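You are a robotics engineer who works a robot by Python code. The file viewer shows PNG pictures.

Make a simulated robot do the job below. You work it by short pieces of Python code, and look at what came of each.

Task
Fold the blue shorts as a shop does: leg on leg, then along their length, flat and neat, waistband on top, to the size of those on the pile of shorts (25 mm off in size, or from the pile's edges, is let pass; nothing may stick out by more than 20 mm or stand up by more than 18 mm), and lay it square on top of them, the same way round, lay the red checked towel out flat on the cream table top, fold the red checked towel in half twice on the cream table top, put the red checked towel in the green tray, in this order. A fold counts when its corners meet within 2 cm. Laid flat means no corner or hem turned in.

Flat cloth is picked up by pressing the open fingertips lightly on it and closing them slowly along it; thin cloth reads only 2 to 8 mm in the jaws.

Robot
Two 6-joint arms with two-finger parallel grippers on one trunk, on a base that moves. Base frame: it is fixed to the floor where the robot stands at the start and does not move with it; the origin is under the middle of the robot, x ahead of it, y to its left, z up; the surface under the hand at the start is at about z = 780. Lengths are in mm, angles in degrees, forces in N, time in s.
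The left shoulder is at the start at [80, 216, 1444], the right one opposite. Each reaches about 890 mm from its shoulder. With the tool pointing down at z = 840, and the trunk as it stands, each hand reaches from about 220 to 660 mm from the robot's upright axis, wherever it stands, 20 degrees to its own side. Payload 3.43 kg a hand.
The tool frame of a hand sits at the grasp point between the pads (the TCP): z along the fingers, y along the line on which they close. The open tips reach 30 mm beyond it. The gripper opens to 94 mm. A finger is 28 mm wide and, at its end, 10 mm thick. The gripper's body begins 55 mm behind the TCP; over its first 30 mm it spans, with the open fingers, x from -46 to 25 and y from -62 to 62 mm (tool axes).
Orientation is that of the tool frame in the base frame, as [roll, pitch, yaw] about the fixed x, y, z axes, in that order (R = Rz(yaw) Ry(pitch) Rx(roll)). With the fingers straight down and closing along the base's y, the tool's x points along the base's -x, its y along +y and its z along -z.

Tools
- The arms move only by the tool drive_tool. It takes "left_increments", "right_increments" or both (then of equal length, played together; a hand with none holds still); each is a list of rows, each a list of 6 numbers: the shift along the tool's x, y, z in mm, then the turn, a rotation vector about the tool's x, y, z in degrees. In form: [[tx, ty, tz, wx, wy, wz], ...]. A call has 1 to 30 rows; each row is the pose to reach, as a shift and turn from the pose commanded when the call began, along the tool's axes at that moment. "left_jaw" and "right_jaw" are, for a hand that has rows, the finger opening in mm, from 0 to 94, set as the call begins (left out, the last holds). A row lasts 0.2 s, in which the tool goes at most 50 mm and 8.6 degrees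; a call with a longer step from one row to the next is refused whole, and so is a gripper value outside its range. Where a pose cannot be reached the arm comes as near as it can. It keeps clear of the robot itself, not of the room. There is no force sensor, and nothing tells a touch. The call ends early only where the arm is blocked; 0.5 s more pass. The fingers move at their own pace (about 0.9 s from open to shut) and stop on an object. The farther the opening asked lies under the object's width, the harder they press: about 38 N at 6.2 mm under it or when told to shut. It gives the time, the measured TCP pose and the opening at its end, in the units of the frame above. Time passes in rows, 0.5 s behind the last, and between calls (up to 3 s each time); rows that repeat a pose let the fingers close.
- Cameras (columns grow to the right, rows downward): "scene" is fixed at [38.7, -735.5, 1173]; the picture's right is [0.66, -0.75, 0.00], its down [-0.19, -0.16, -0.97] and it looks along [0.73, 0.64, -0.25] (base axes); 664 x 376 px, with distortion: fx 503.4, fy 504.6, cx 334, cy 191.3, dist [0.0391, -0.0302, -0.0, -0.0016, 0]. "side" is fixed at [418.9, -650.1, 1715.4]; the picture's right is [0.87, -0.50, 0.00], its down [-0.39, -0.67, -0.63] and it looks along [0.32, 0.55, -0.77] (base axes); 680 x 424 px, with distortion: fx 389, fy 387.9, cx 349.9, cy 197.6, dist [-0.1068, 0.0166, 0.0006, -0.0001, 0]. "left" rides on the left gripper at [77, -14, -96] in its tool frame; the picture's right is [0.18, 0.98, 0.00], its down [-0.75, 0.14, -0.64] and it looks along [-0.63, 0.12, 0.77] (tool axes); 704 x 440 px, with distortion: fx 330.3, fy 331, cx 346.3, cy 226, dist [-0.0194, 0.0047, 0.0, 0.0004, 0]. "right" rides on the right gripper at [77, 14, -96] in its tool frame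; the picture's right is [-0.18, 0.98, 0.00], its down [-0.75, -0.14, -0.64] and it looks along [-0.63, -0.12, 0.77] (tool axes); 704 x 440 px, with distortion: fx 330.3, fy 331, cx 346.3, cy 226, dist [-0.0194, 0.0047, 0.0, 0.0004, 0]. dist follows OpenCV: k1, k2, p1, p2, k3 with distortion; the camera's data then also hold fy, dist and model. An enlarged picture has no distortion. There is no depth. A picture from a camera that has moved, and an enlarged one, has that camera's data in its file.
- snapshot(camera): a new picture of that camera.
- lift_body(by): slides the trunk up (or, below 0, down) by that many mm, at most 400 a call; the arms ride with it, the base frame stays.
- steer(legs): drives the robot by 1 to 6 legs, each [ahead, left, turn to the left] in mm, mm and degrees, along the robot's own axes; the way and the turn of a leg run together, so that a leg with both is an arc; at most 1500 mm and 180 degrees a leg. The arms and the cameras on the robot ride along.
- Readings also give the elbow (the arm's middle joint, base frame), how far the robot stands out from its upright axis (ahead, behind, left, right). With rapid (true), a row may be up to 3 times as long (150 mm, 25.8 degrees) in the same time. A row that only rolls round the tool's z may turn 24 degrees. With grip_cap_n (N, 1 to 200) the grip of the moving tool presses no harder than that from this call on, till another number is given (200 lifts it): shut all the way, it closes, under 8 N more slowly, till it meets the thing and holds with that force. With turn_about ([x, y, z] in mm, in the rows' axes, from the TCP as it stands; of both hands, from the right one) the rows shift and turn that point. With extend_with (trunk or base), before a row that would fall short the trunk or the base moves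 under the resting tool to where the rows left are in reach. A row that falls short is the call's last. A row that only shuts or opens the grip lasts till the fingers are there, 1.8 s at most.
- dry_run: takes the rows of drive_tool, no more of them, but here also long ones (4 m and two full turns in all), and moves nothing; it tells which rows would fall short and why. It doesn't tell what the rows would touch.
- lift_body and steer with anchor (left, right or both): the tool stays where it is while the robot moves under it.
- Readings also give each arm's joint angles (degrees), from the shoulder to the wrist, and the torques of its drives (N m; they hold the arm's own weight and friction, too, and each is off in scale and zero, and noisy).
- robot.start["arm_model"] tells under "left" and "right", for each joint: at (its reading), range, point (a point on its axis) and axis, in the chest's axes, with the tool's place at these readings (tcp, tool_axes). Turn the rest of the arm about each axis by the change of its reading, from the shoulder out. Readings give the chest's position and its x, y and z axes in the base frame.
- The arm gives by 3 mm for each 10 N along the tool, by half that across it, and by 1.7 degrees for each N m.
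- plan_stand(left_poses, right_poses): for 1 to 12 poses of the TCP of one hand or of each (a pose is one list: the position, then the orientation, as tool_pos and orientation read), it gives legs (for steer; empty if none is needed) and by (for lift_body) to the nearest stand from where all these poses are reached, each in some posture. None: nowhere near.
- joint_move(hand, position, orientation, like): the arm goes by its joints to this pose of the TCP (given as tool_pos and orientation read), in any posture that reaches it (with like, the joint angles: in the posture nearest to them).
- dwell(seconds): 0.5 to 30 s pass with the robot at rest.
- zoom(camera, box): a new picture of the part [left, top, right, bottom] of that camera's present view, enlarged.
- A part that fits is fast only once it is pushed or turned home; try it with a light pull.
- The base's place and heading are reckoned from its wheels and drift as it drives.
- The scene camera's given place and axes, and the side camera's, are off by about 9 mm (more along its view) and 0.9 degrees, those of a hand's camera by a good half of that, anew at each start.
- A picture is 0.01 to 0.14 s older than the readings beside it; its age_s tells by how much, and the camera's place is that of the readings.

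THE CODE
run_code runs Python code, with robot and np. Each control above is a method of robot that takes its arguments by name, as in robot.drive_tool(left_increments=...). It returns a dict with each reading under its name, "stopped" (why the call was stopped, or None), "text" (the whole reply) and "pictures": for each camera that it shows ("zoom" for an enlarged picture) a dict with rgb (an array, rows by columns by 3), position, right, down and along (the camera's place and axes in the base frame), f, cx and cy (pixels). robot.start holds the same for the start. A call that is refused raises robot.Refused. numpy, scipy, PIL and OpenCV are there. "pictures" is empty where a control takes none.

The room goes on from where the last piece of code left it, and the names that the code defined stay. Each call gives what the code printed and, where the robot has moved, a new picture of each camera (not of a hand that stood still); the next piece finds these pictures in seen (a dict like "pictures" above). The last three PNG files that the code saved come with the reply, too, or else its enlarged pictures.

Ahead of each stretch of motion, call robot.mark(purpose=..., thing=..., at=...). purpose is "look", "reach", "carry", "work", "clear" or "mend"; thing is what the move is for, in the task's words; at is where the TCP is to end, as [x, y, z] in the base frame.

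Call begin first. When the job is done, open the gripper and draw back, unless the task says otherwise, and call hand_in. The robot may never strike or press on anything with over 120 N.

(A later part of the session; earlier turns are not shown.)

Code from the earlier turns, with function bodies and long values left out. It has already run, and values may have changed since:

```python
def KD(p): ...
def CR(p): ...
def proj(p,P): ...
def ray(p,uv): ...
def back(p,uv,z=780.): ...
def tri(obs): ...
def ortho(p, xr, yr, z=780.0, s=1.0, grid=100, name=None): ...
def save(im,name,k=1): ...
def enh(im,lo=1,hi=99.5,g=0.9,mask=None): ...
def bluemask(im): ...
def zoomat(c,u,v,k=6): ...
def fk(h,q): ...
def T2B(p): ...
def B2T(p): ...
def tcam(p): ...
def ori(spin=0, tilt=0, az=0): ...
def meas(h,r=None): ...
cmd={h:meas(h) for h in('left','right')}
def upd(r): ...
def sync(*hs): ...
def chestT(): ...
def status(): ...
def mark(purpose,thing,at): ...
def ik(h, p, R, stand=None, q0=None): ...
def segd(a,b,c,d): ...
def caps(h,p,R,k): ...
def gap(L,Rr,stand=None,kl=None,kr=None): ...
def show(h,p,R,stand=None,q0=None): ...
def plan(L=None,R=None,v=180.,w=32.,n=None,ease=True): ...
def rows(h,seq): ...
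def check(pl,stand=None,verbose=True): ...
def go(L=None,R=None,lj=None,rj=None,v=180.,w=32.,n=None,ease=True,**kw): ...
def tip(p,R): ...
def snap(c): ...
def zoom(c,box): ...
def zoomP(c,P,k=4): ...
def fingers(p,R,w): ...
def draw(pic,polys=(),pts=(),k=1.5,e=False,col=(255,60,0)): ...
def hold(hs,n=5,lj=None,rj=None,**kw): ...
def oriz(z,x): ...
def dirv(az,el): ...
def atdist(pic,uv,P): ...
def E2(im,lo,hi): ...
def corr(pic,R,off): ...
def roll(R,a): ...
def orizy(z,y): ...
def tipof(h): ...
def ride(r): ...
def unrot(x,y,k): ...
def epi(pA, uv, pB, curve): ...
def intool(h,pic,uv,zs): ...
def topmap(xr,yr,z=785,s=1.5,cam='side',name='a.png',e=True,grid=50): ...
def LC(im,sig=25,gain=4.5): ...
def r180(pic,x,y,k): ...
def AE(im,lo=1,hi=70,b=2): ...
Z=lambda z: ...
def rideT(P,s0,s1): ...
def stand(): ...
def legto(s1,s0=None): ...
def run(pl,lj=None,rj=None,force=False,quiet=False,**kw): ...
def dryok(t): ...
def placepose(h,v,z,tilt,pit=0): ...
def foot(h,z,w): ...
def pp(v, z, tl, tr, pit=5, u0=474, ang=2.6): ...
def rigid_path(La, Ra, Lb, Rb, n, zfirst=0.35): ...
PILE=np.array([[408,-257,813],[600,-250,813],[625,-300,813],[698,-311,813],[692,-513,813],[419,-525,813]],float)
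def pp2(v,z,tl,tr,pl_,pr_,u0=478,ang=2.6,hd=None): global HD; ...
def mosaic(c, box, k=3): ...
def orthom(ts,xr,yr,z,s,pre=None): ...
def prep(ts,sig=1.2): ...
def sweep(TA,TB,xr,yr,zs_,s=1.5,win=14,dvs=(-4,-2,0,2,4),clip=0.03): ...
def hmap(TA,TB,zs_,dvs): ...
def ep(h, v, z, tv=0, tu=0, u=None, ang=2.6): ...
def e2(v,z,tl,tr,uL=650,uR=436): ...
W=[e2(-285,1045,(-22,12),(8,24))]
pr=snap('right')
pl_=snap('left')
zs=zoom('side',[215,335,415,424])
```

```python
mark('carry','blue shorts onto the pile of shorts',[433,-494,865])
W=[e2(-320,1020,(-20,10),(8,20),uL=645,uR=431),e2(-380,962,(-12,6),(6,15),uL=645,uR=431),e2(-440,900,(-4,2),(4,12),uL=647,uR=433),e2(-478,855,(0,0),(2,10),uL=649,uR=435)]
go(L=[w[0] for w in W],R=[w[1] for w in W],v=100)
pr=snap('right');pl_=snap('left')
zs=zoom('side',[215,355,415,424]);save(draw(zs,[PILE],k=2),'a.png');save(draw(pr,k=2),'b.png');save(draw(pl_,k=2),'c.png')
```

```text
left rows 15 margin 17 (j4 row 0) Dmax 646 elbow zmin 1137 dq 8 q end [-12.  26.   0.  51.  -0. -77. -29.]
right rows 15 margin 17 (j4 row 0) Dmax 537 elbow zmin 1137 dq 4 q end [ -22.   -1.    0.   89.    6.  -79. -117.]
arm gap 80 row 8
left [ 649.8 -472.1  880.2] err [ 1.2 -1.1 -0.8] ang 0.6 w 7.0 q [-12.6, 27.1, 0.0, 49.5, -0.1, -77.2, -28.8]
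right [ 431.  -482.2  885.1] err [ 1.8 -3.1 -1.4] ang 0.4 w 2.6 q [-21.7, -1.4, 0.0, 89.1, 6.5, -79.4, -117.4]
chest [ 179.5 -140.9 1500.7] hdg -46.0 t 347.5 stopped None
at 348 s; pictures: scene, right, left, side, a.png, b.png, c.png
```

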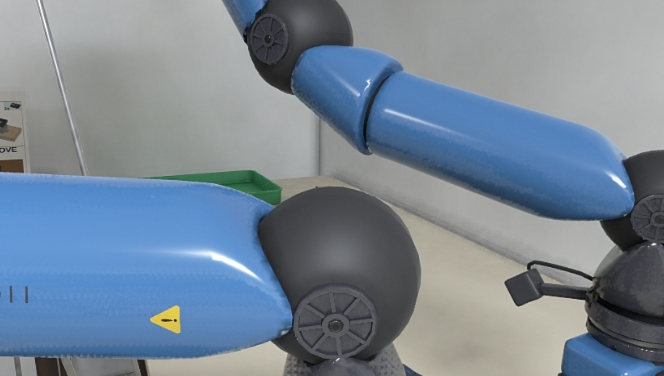

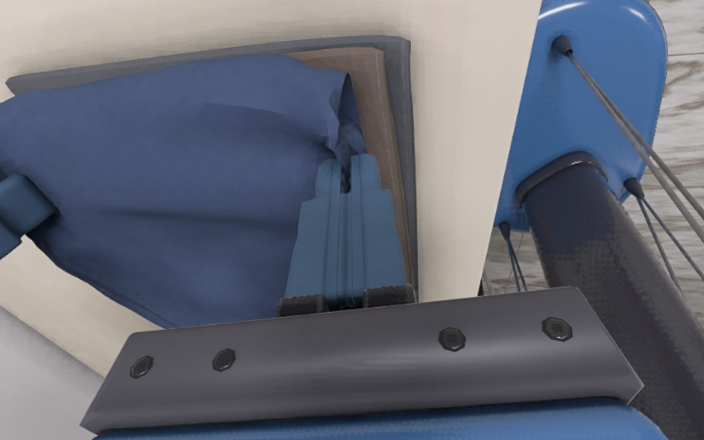

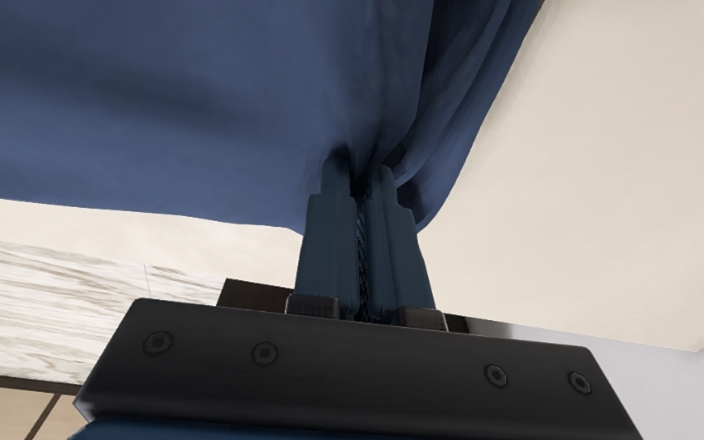

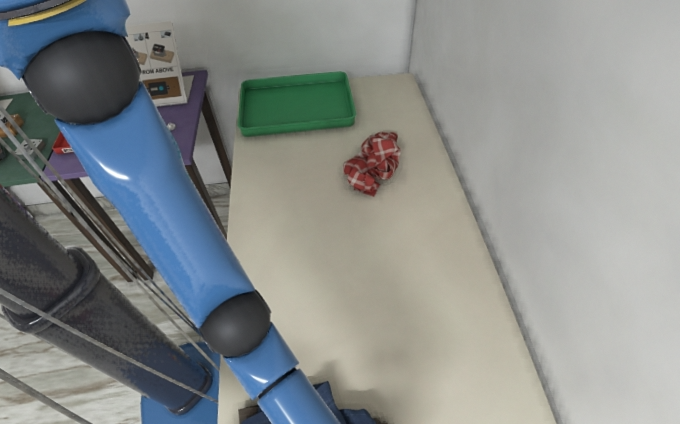

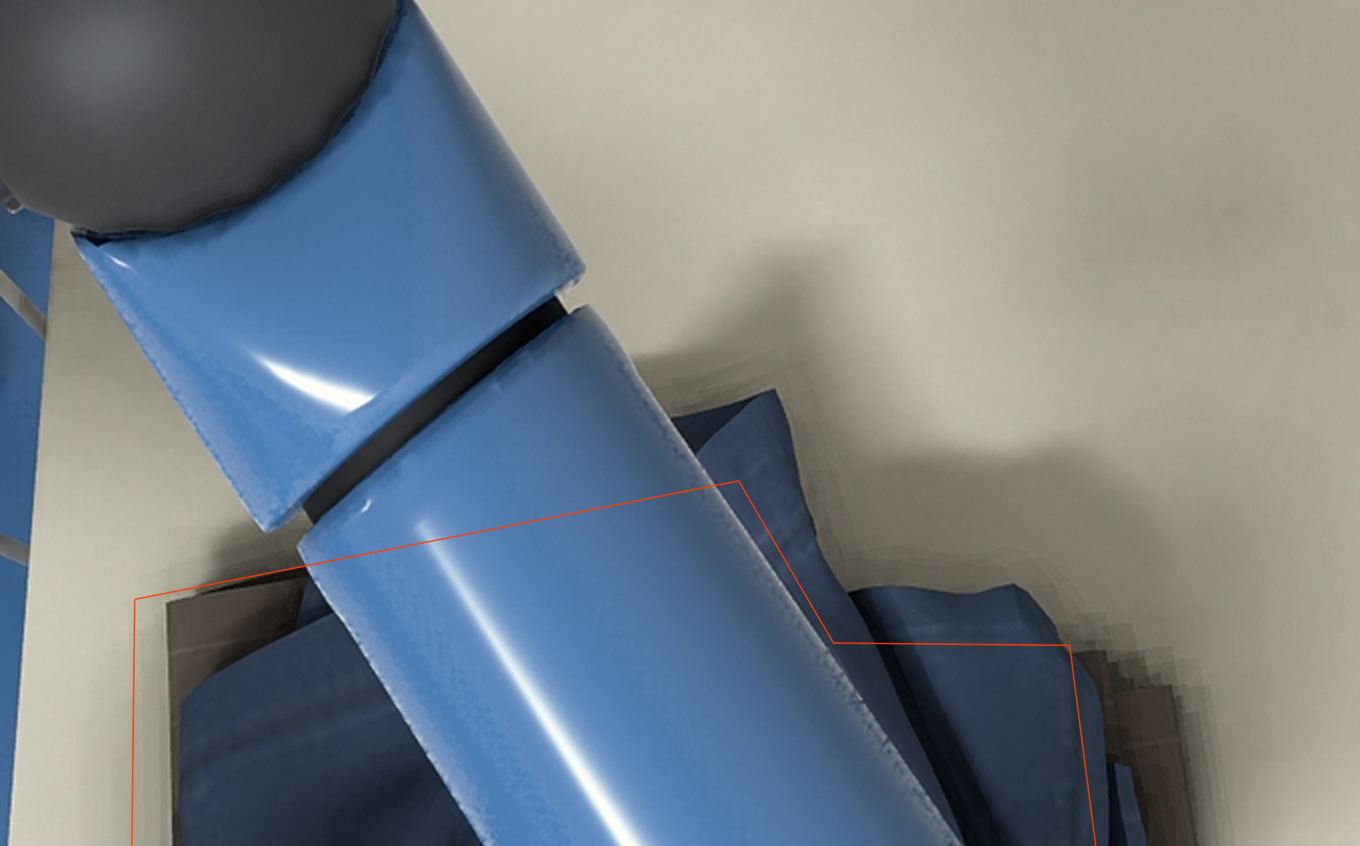

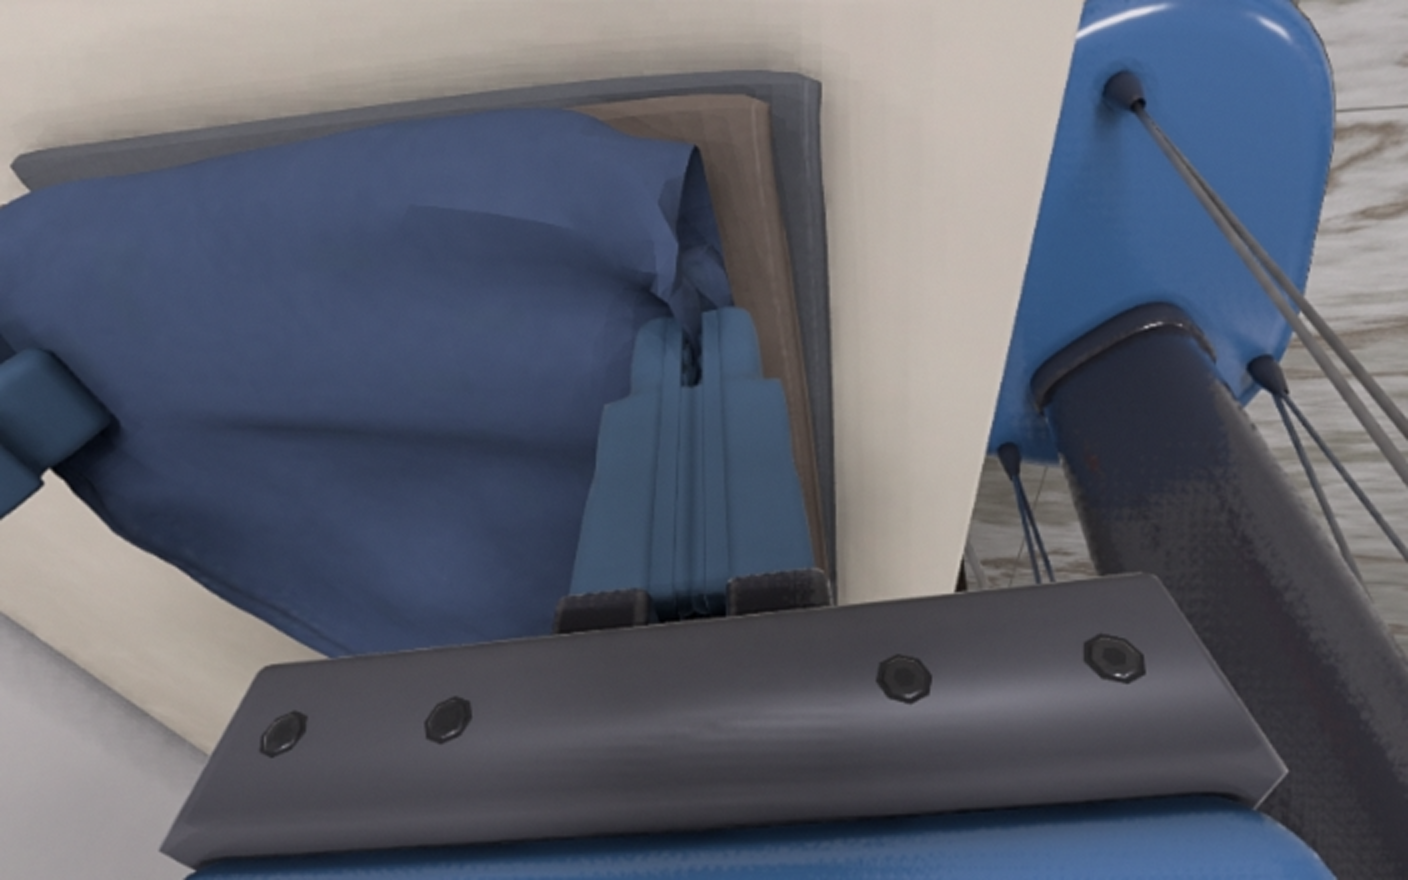

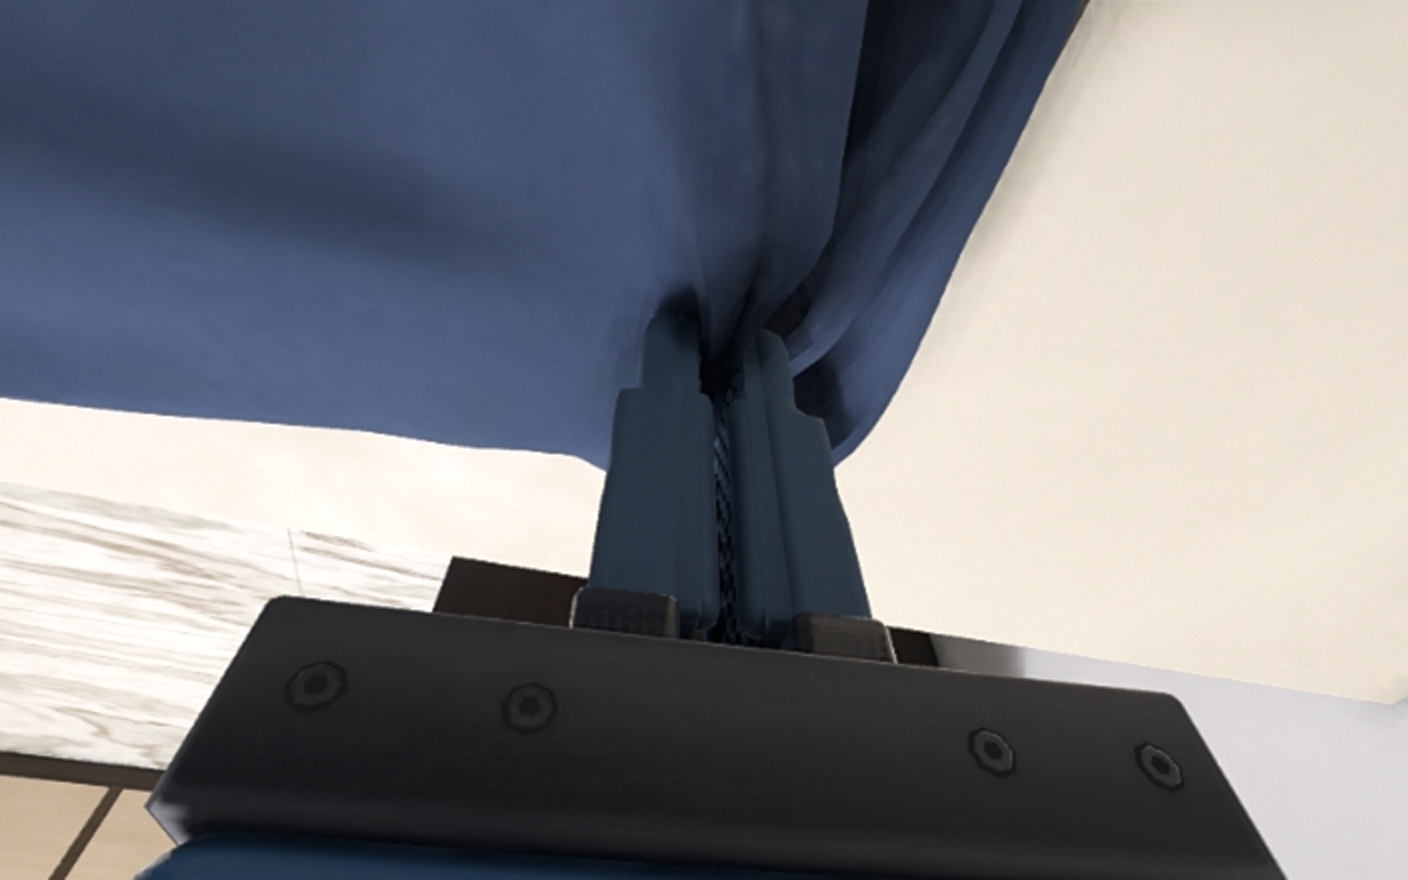

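```python
zs=zoom('side',[228,385,298,424]);save(enh(zs['rgb'],hi=90),'a.png',2);save(LC(zs['rgb'],gain=5),'b.png',2)
zs2=zoom('side',[295,370,385,424]);save(LC(zs2['rgb'],gain=4),'c.png',2)
```

```text
at 348 s; pictures: a.png, b.png, c.png
```

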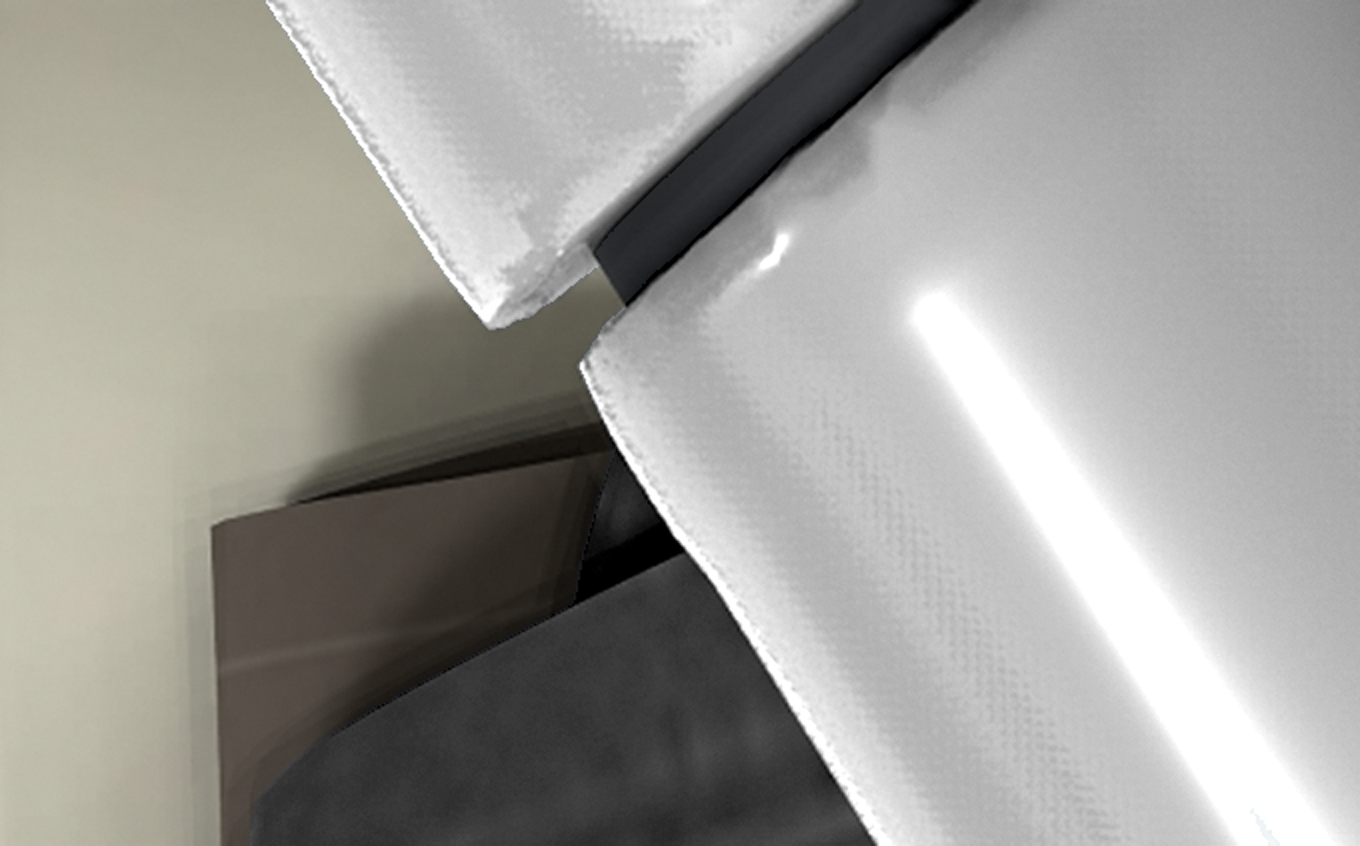

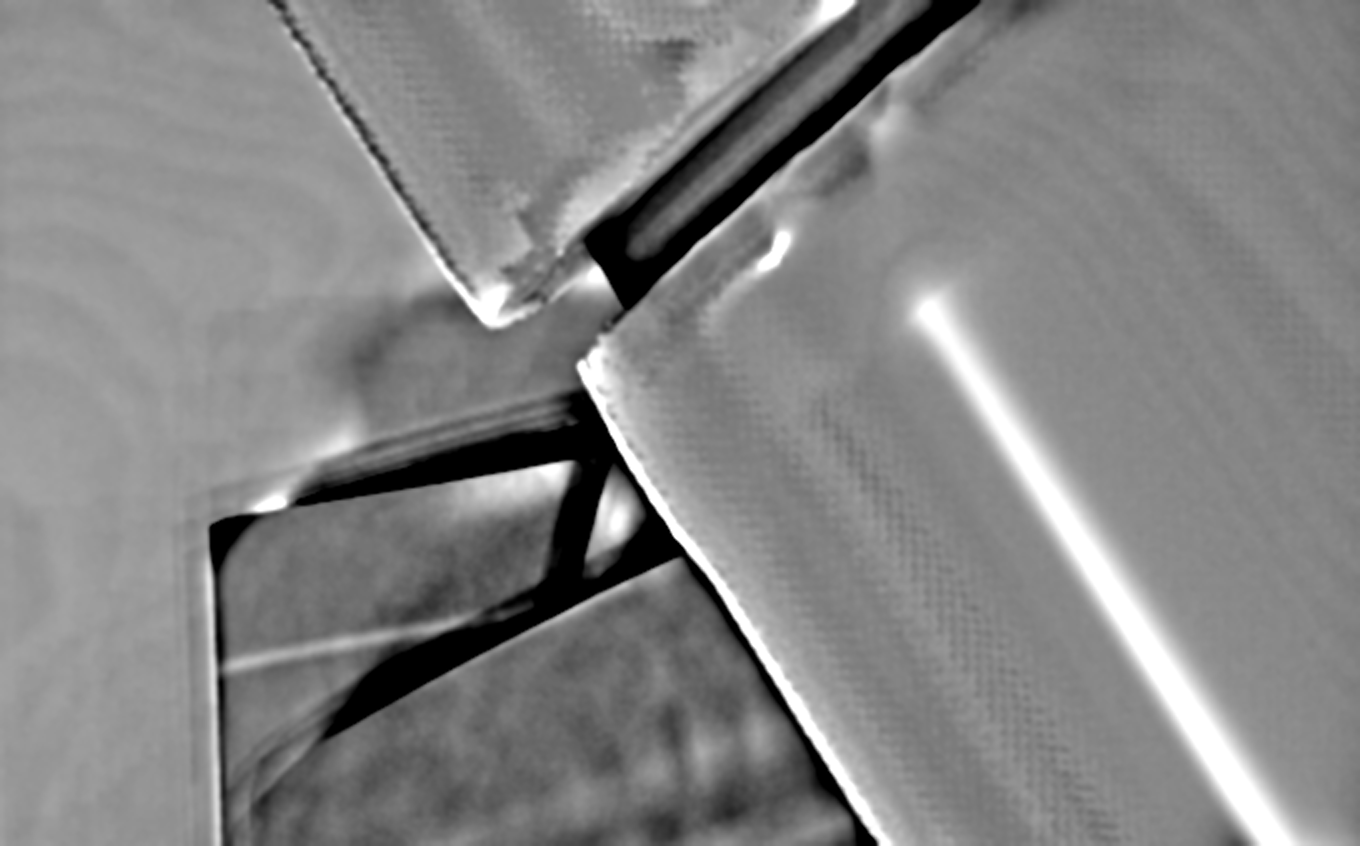

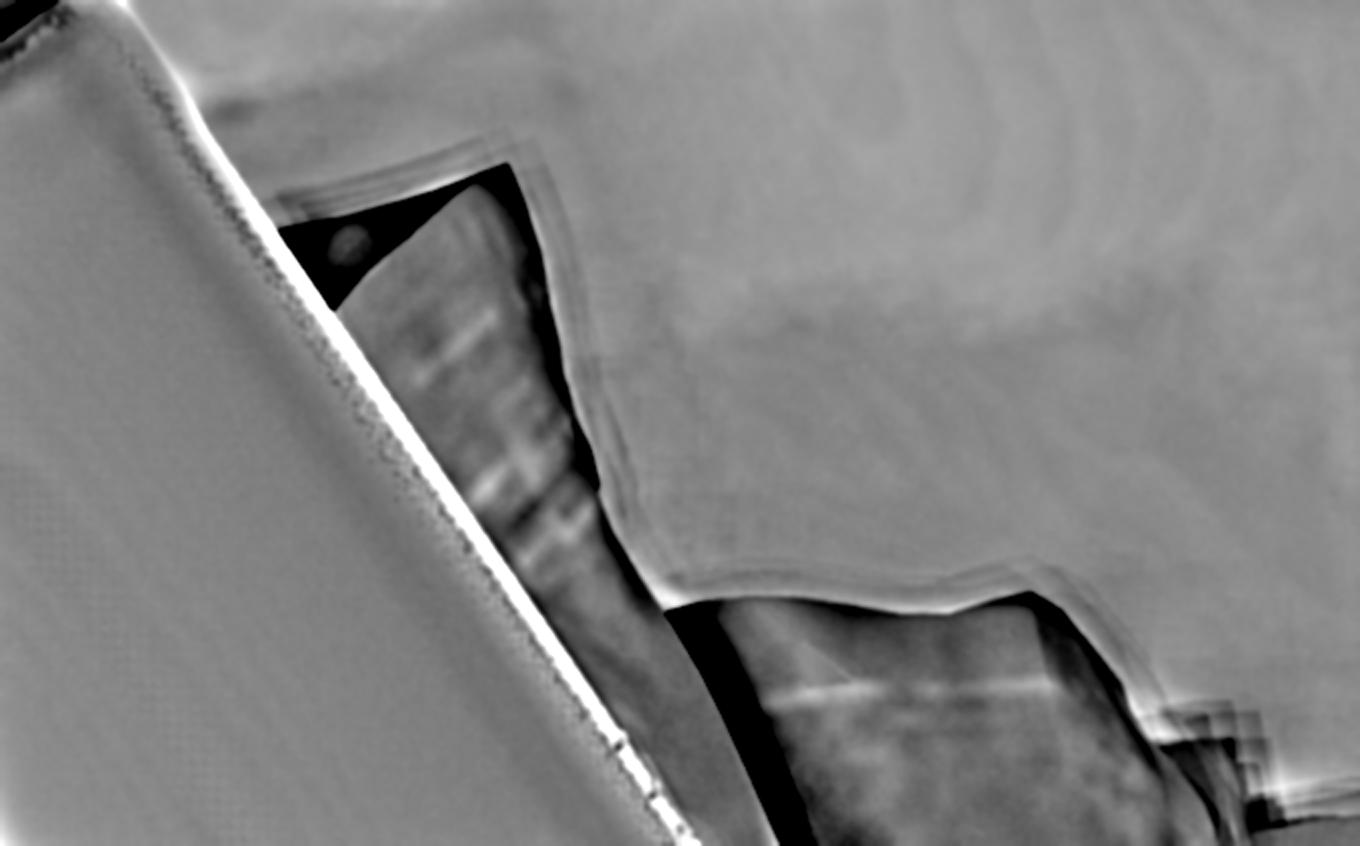

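```python
for z in(825,835,845):
    print(z,'R',[np.round(back(pr,q,z)[:2]) for q in((347,73),(285,55),(200,62),(100,82),(30,93))],'L',[np.round(back(pl_,q,z)[:2]) for q in((20,201),(180,216),(290,229),(420,232))])
print('pile top edge',[np.round(back(pr,q,812)[:2]) for q in((383,51),(300,53))],'grey',[np.round(back(pr,q,792)[:2]) for q in((405,40),(200,52),(10,80))])
print(tipof('left'),tipof('right'))
```

```text
825 R [array([ 434., -514.]), array([ 461., -524.]), array([ 504., -526.]), array([ 566., -522.]), array([ 617., -521.])] L [array([ 473., -544.]), array([ 563., -534.]), array([ 627., -529.]), array([ 704., -513.])]
835 R [array([ 432., -517.]), array([ 457., -527.]), array([ 497., -528.]), array([ 555., -525.]), array([ 603., -523.])] L [array([ 484., -534.]), array([ 567., -525.]), array([ 627., -520.]), array([ 699., -505.])]
845 R [array([ 430., -520.]), array([ 453., -529.]), array([ 490., -530.]), array([ 544., -527.]), array([ 589., -526.])] L [array([ 494., -525.]), array([ 572., -516.]), array([ 628., -512.]), array([ 694., -498.])]
pile top edge [array([ 419., -518.]), array([ 459., -521.])] grey [array([ 410., -516.]), array([ 524., -523.]), array([ 673., -521.])]
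[ 648.5 -471.   851. ] [ 434.4 -478.   857. ]
at 348 s; pictures: none, as the robot has not moved
```

```python
status()
import inspect
pl_=snap('left'); pr_=snap('right'); ps_=snap('side')
save(pl_['rgb'],'l.png',2); save(pr_['rgb'],'r.png',2); save(ps_['rgb'],'s.png',2)
```

```text
left [ 649.8 -472.1  880.2] err [ 1.2 -1.1 -0.8] ang 0.6 w 7.0 q [-12.6, 27.1, 0.0, 49.5, -0.1, -77.2, -28.8]
right [ 431.  -482.2  885.1] err [ 1.8 -3.1 -1.4] ang 0.4 w 2.6 q [-21.7, -1.4, 0.0, 89.1, 6.5, -79.4, -117.4]
chest [ 179.5 -140.9 1500.7] hdg -46.0 t 347.5 stopped None
at 348 s; pictures: l.png, r.png, s.png
```

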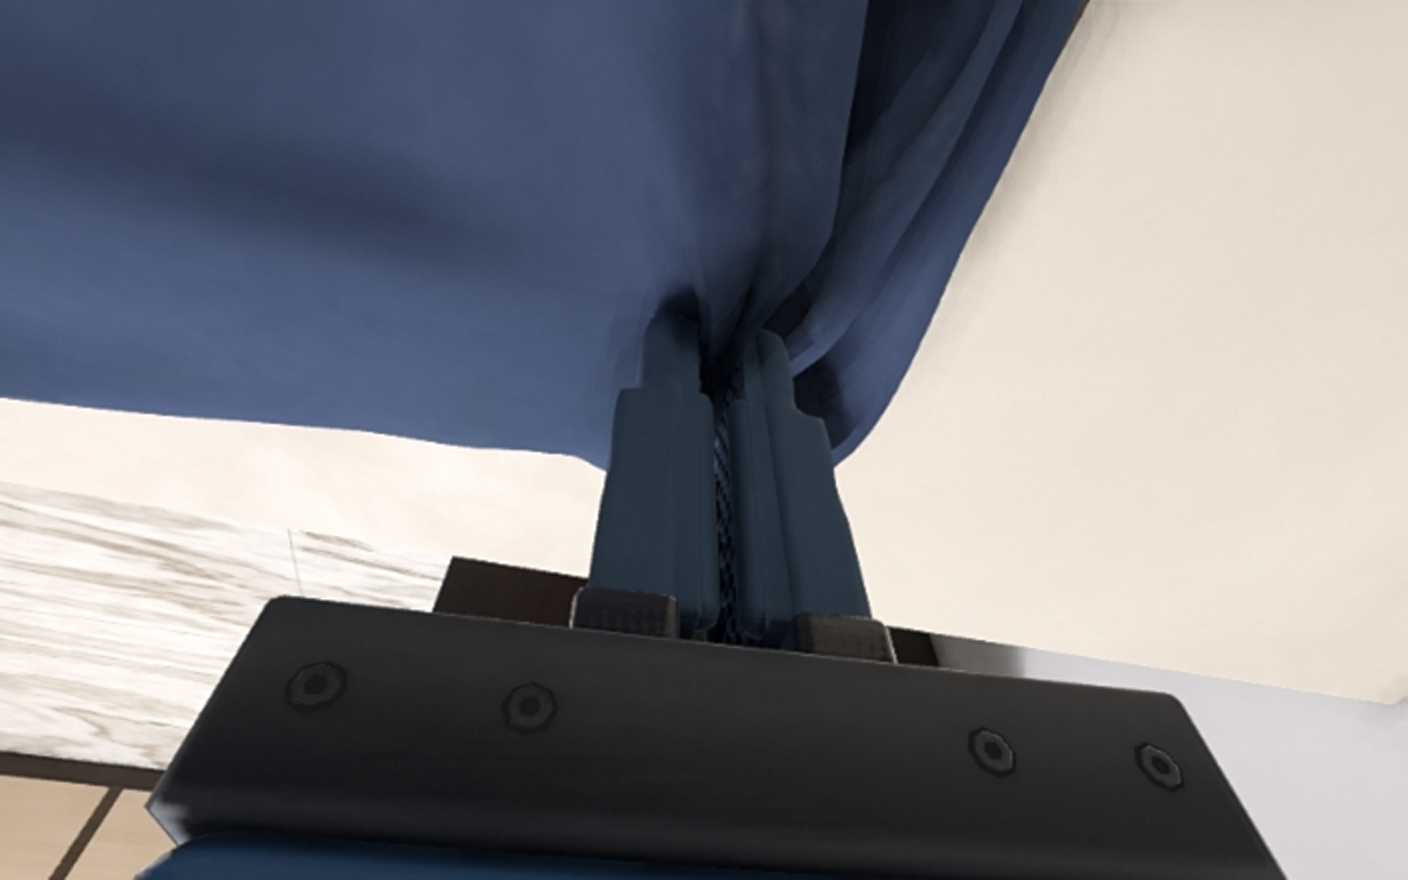

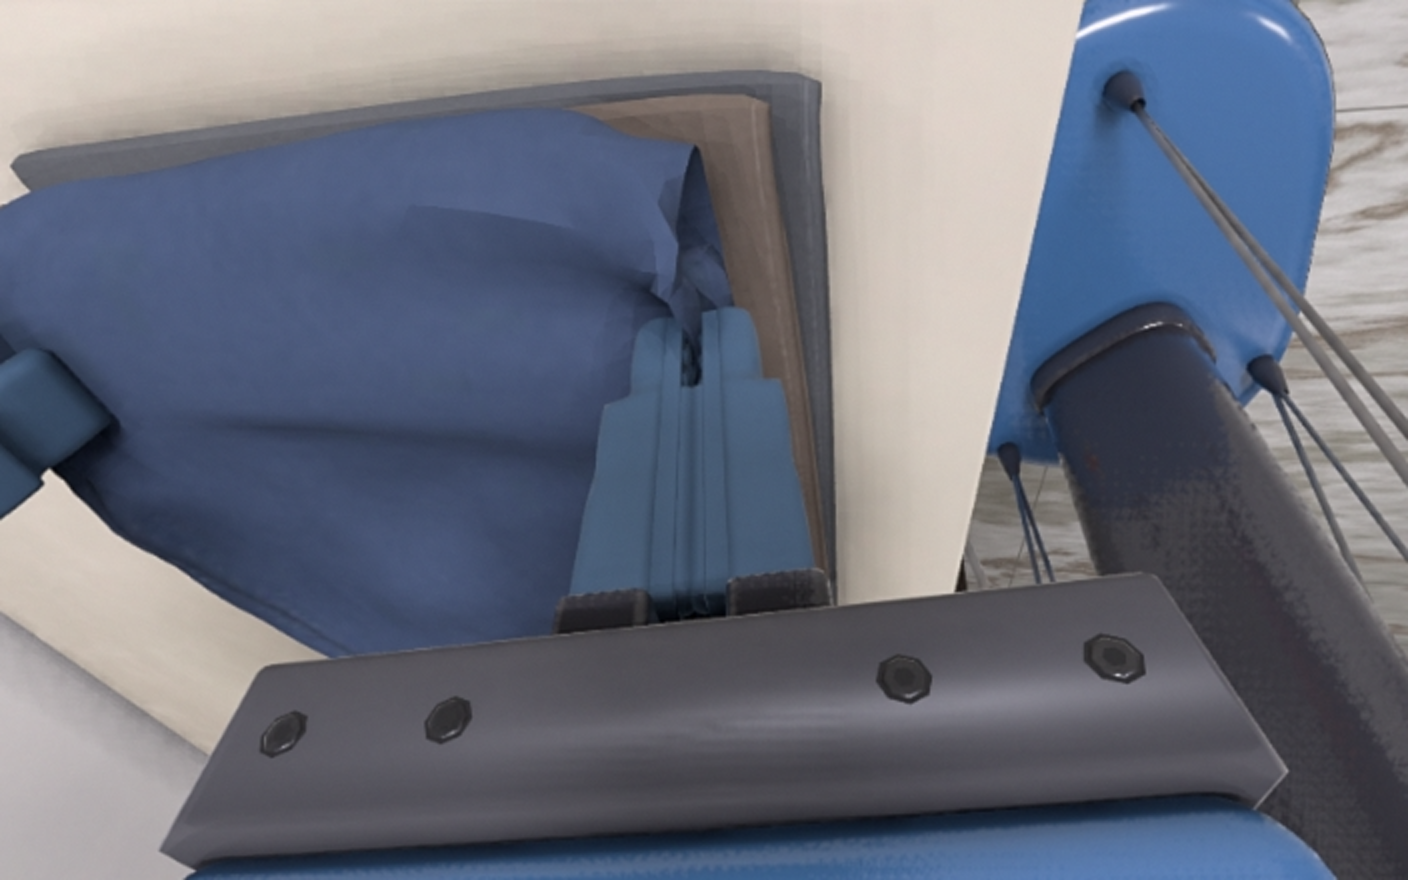

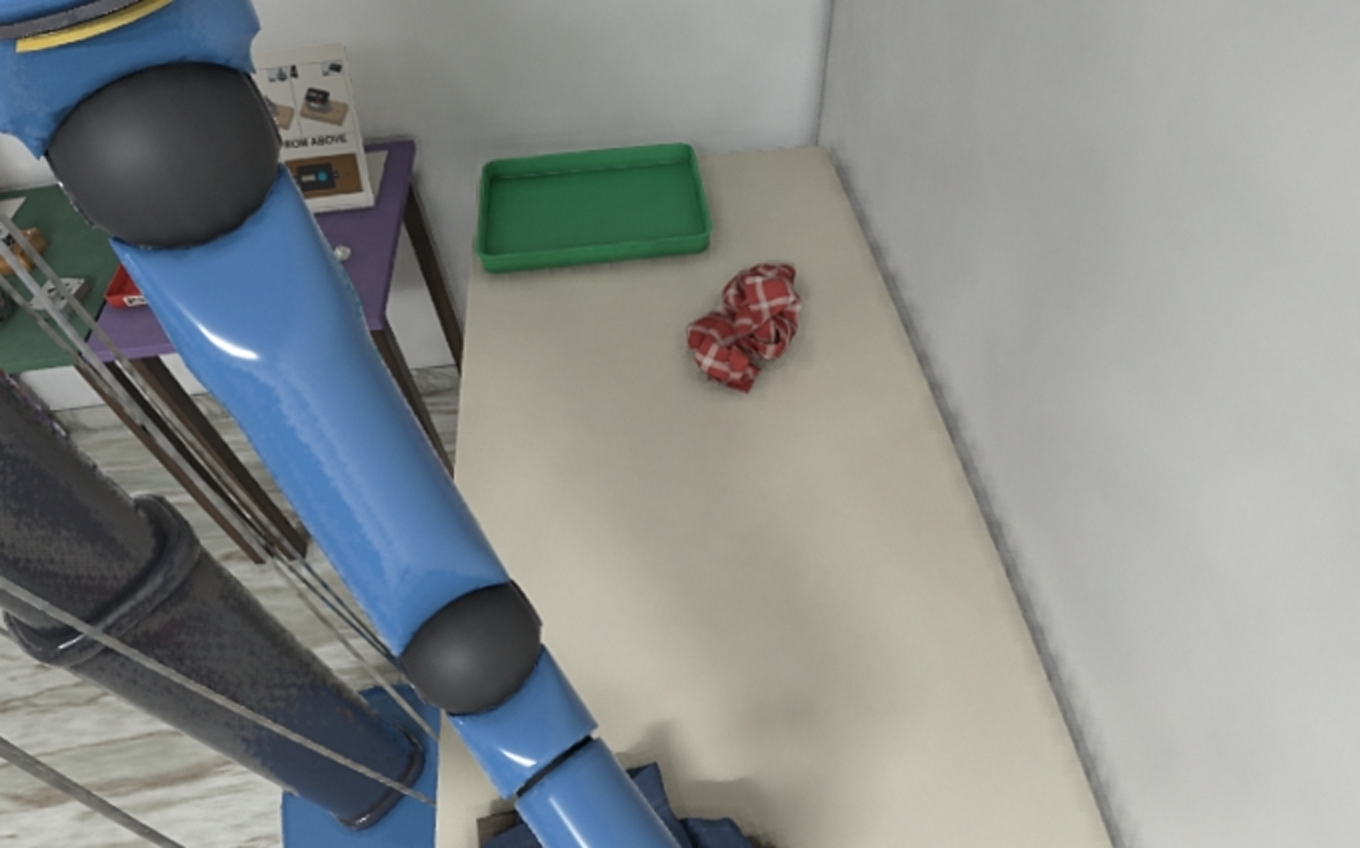

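```python
a,b=e2(-480,837,(0,0),(2,10),uL=649,uR=434)
mark('carry','blue shorts',a[0])
go(L=[a],R=[b],v=60)
pl_=snap('left'); pr_=snap('right')
save(draw(pl_,[PILE],k=1.6,e=True),'l.png'); save(draw(pr_,[PILE],k=1.6,e=True),'r.png')
zz=zoom('side',[200,340,420,424]); save(enh(zz['rgb']),'s.png',1.5)
```

```text
left rows 3 margin 39 (j6 row 0) Dmax 659 elbow zmin 1195 dq 3 q end [-13.  29.   0.  44.  -0. -72. -29.]
right rows 3 margin 37 (j6 row 0) Dmax 551 elbow zmin 1138 dq 1 q end [ -22.   -1.    0.   85.    6.  -76. -118.]
arm gap 81 row 0
left [ 648.9 -474.   861.6] err [ 0.3 -1.  -1.4] ang 0.5 w 7.0 q [-12.7, 29.5, 0.0, 42.0, 0.0, -72.2, -28.6]
right [ 429.6 -482.2  867.8] err [ 1.4 -1.1 -0.7] ang 0.5 w 2.6 q [-21.4, -0.8, 0.0, 85.2, 6.6, -76.0, -118.1]
chest [ 179.2 -140.7 1500.8] hdg -46.0 t 348.6 stopped None
at 349 s; pictures: scene, right, left, side, l.png, r.png, s.png
```

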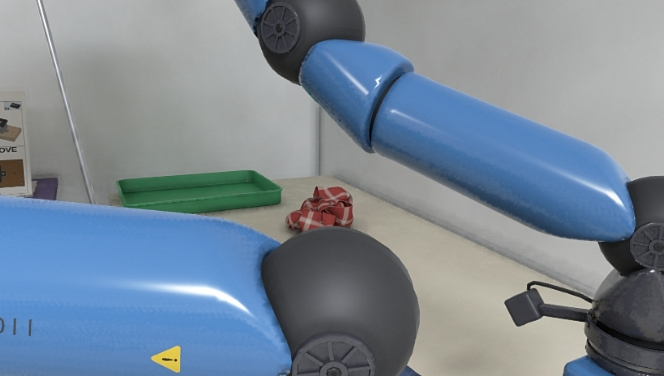

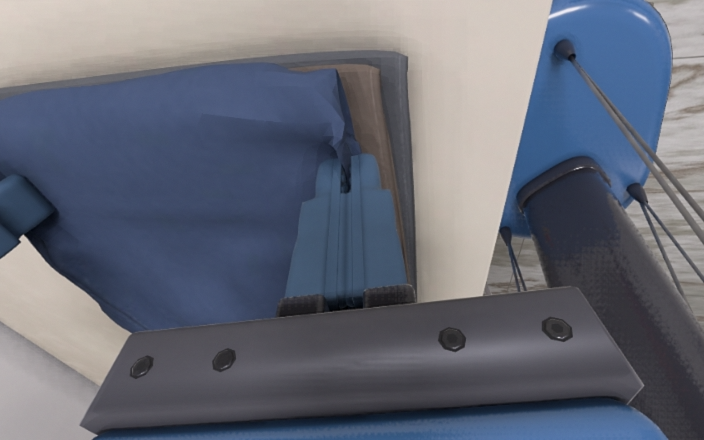

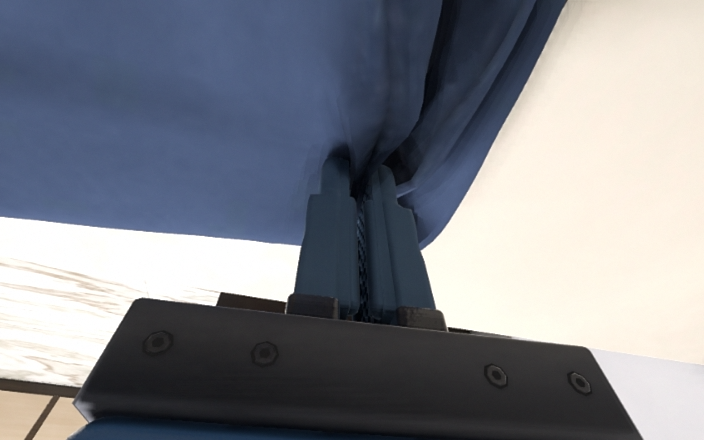

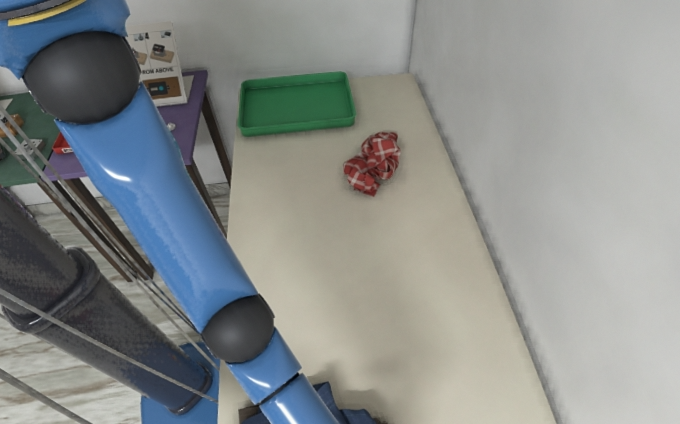

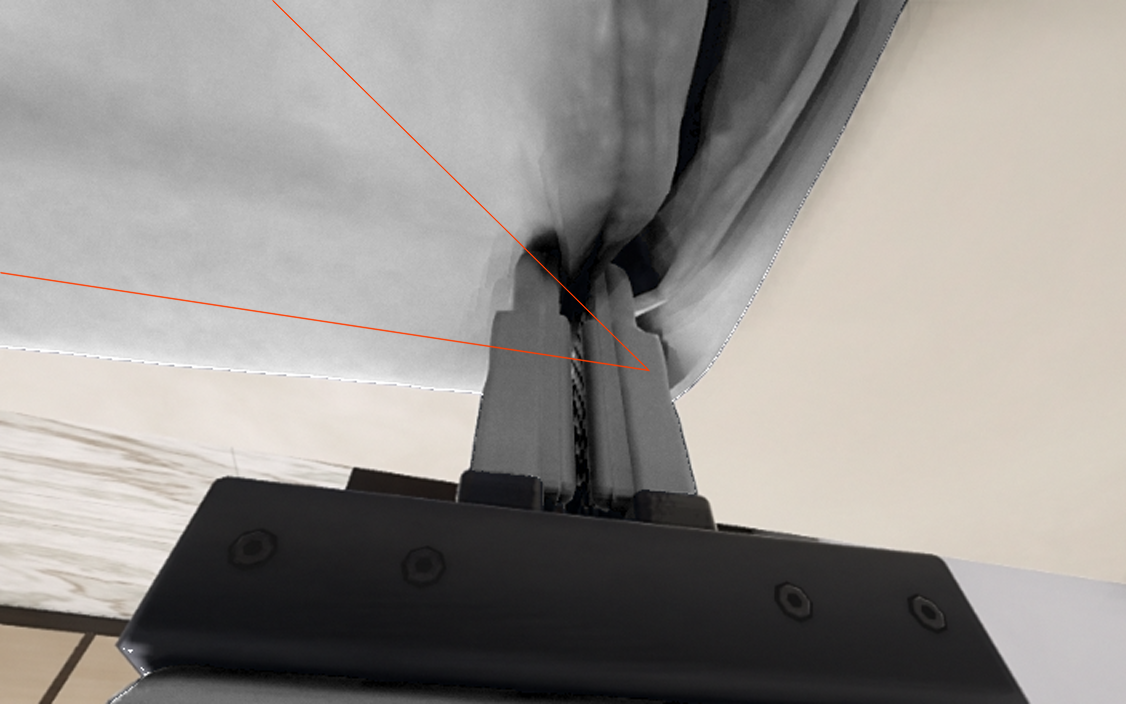

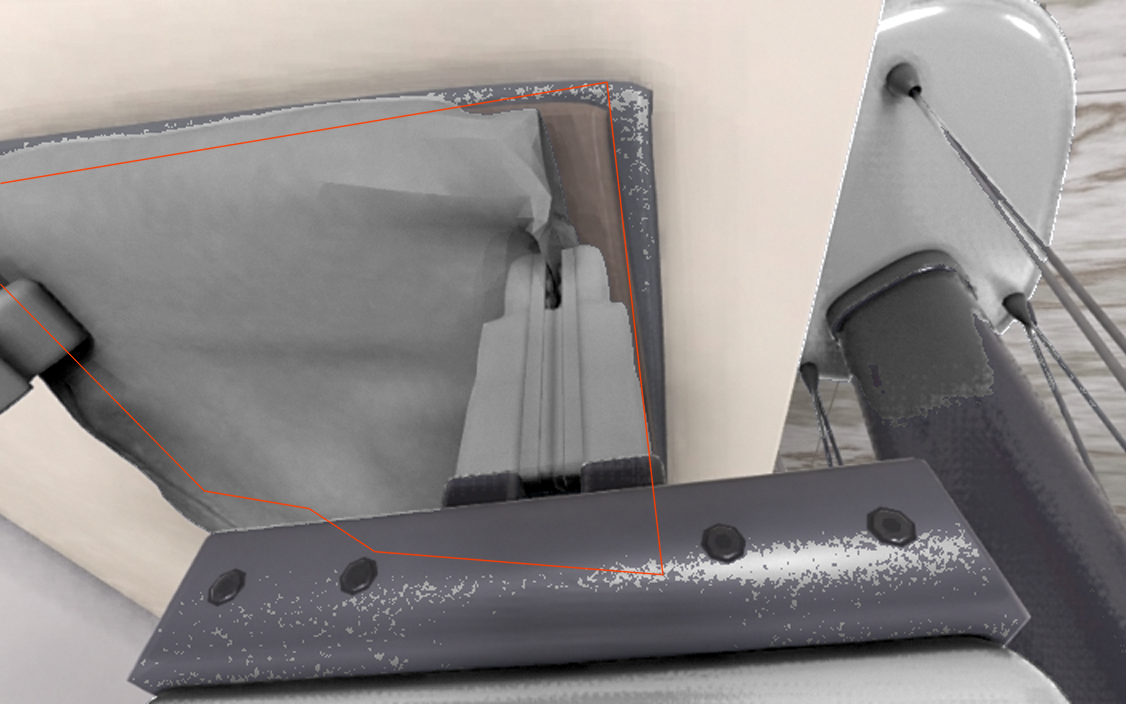

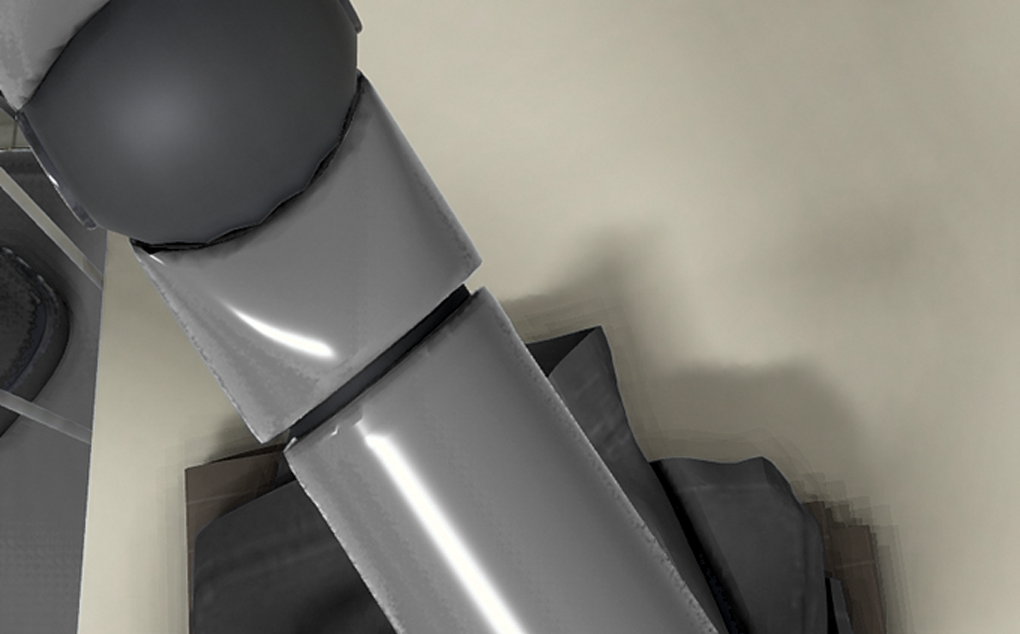

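```python
p0,R0_=tipof('left'),cmd['left'][1]
print(p0)
t1=tip(p0+[7,0,2],R0_); t2=tip(p0+[10,0,25],R0_); t3=tip(p0+[-10,30,85],R0_)
t4=tip([490,-310,945],ori(-90))
show('left',*t4)
pl=plan(L=[t2,t3,t4],v=150)
check(pl)
mark('clear','blue shorts',t2[0])
run({'left':[cmd['left'],tip(p0+[3,0,0],R0_),t1,t1]},lj=26,quiet=True)
mark('reach','waistband corner of the blue shorts',t4[0])
go(L=[t2,t3,t4],v=150)
pl_=snap('left'); pr_=snap('right')
save(draw(pl_,[PILE],k=1.8,e=True),'l.png'); save(draw(pr_,[PILE],k=1.6,e=True),'r.png')
```

```text
[ 648.6 -473.   833. ]
left [ 490. -310.  975.] q [ -23.  -12.    0.  116.   -0. -104.  -21.] margin 11(j6) D 426 elbow z 1139 OK
left rows 11 margin 11 (j6 row 9) Dmax 653 elbow zmin 1137 dq 12 q end [ -23.  -12.    0.  116.   -0. -104.  -21.]
arm gap 78 row 6
left rows 11 margin 11 (j6 row 9) Dmax 652 elbow zmin 1137 dq 12 q end [ -23.  -12.    0.  116.    0. -104.  -21.]
arm gap 78 row 6
left [ 490.3 -311.6  973.8] err [ 0.3 -1.6 -1.2] ang 0.5 w 25.9 q [-23.3, -11.3, 0.0, 115.5, -0.2, -104.3, -20.9]
right [ 428.8 -482.8  868.5] err [ 0.5 -1.8 -0. ] ang 0.5 w 2.6 q [-21.4, -0.8, 0.0, 85.2, 6.5, -76.2, -118.2]
chest [ 179.1 -140.4 1500.7] hdg -46.0 t 353.0 stopped None
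at 353 s; pictures: scene, left, side, l.png, r.png
```

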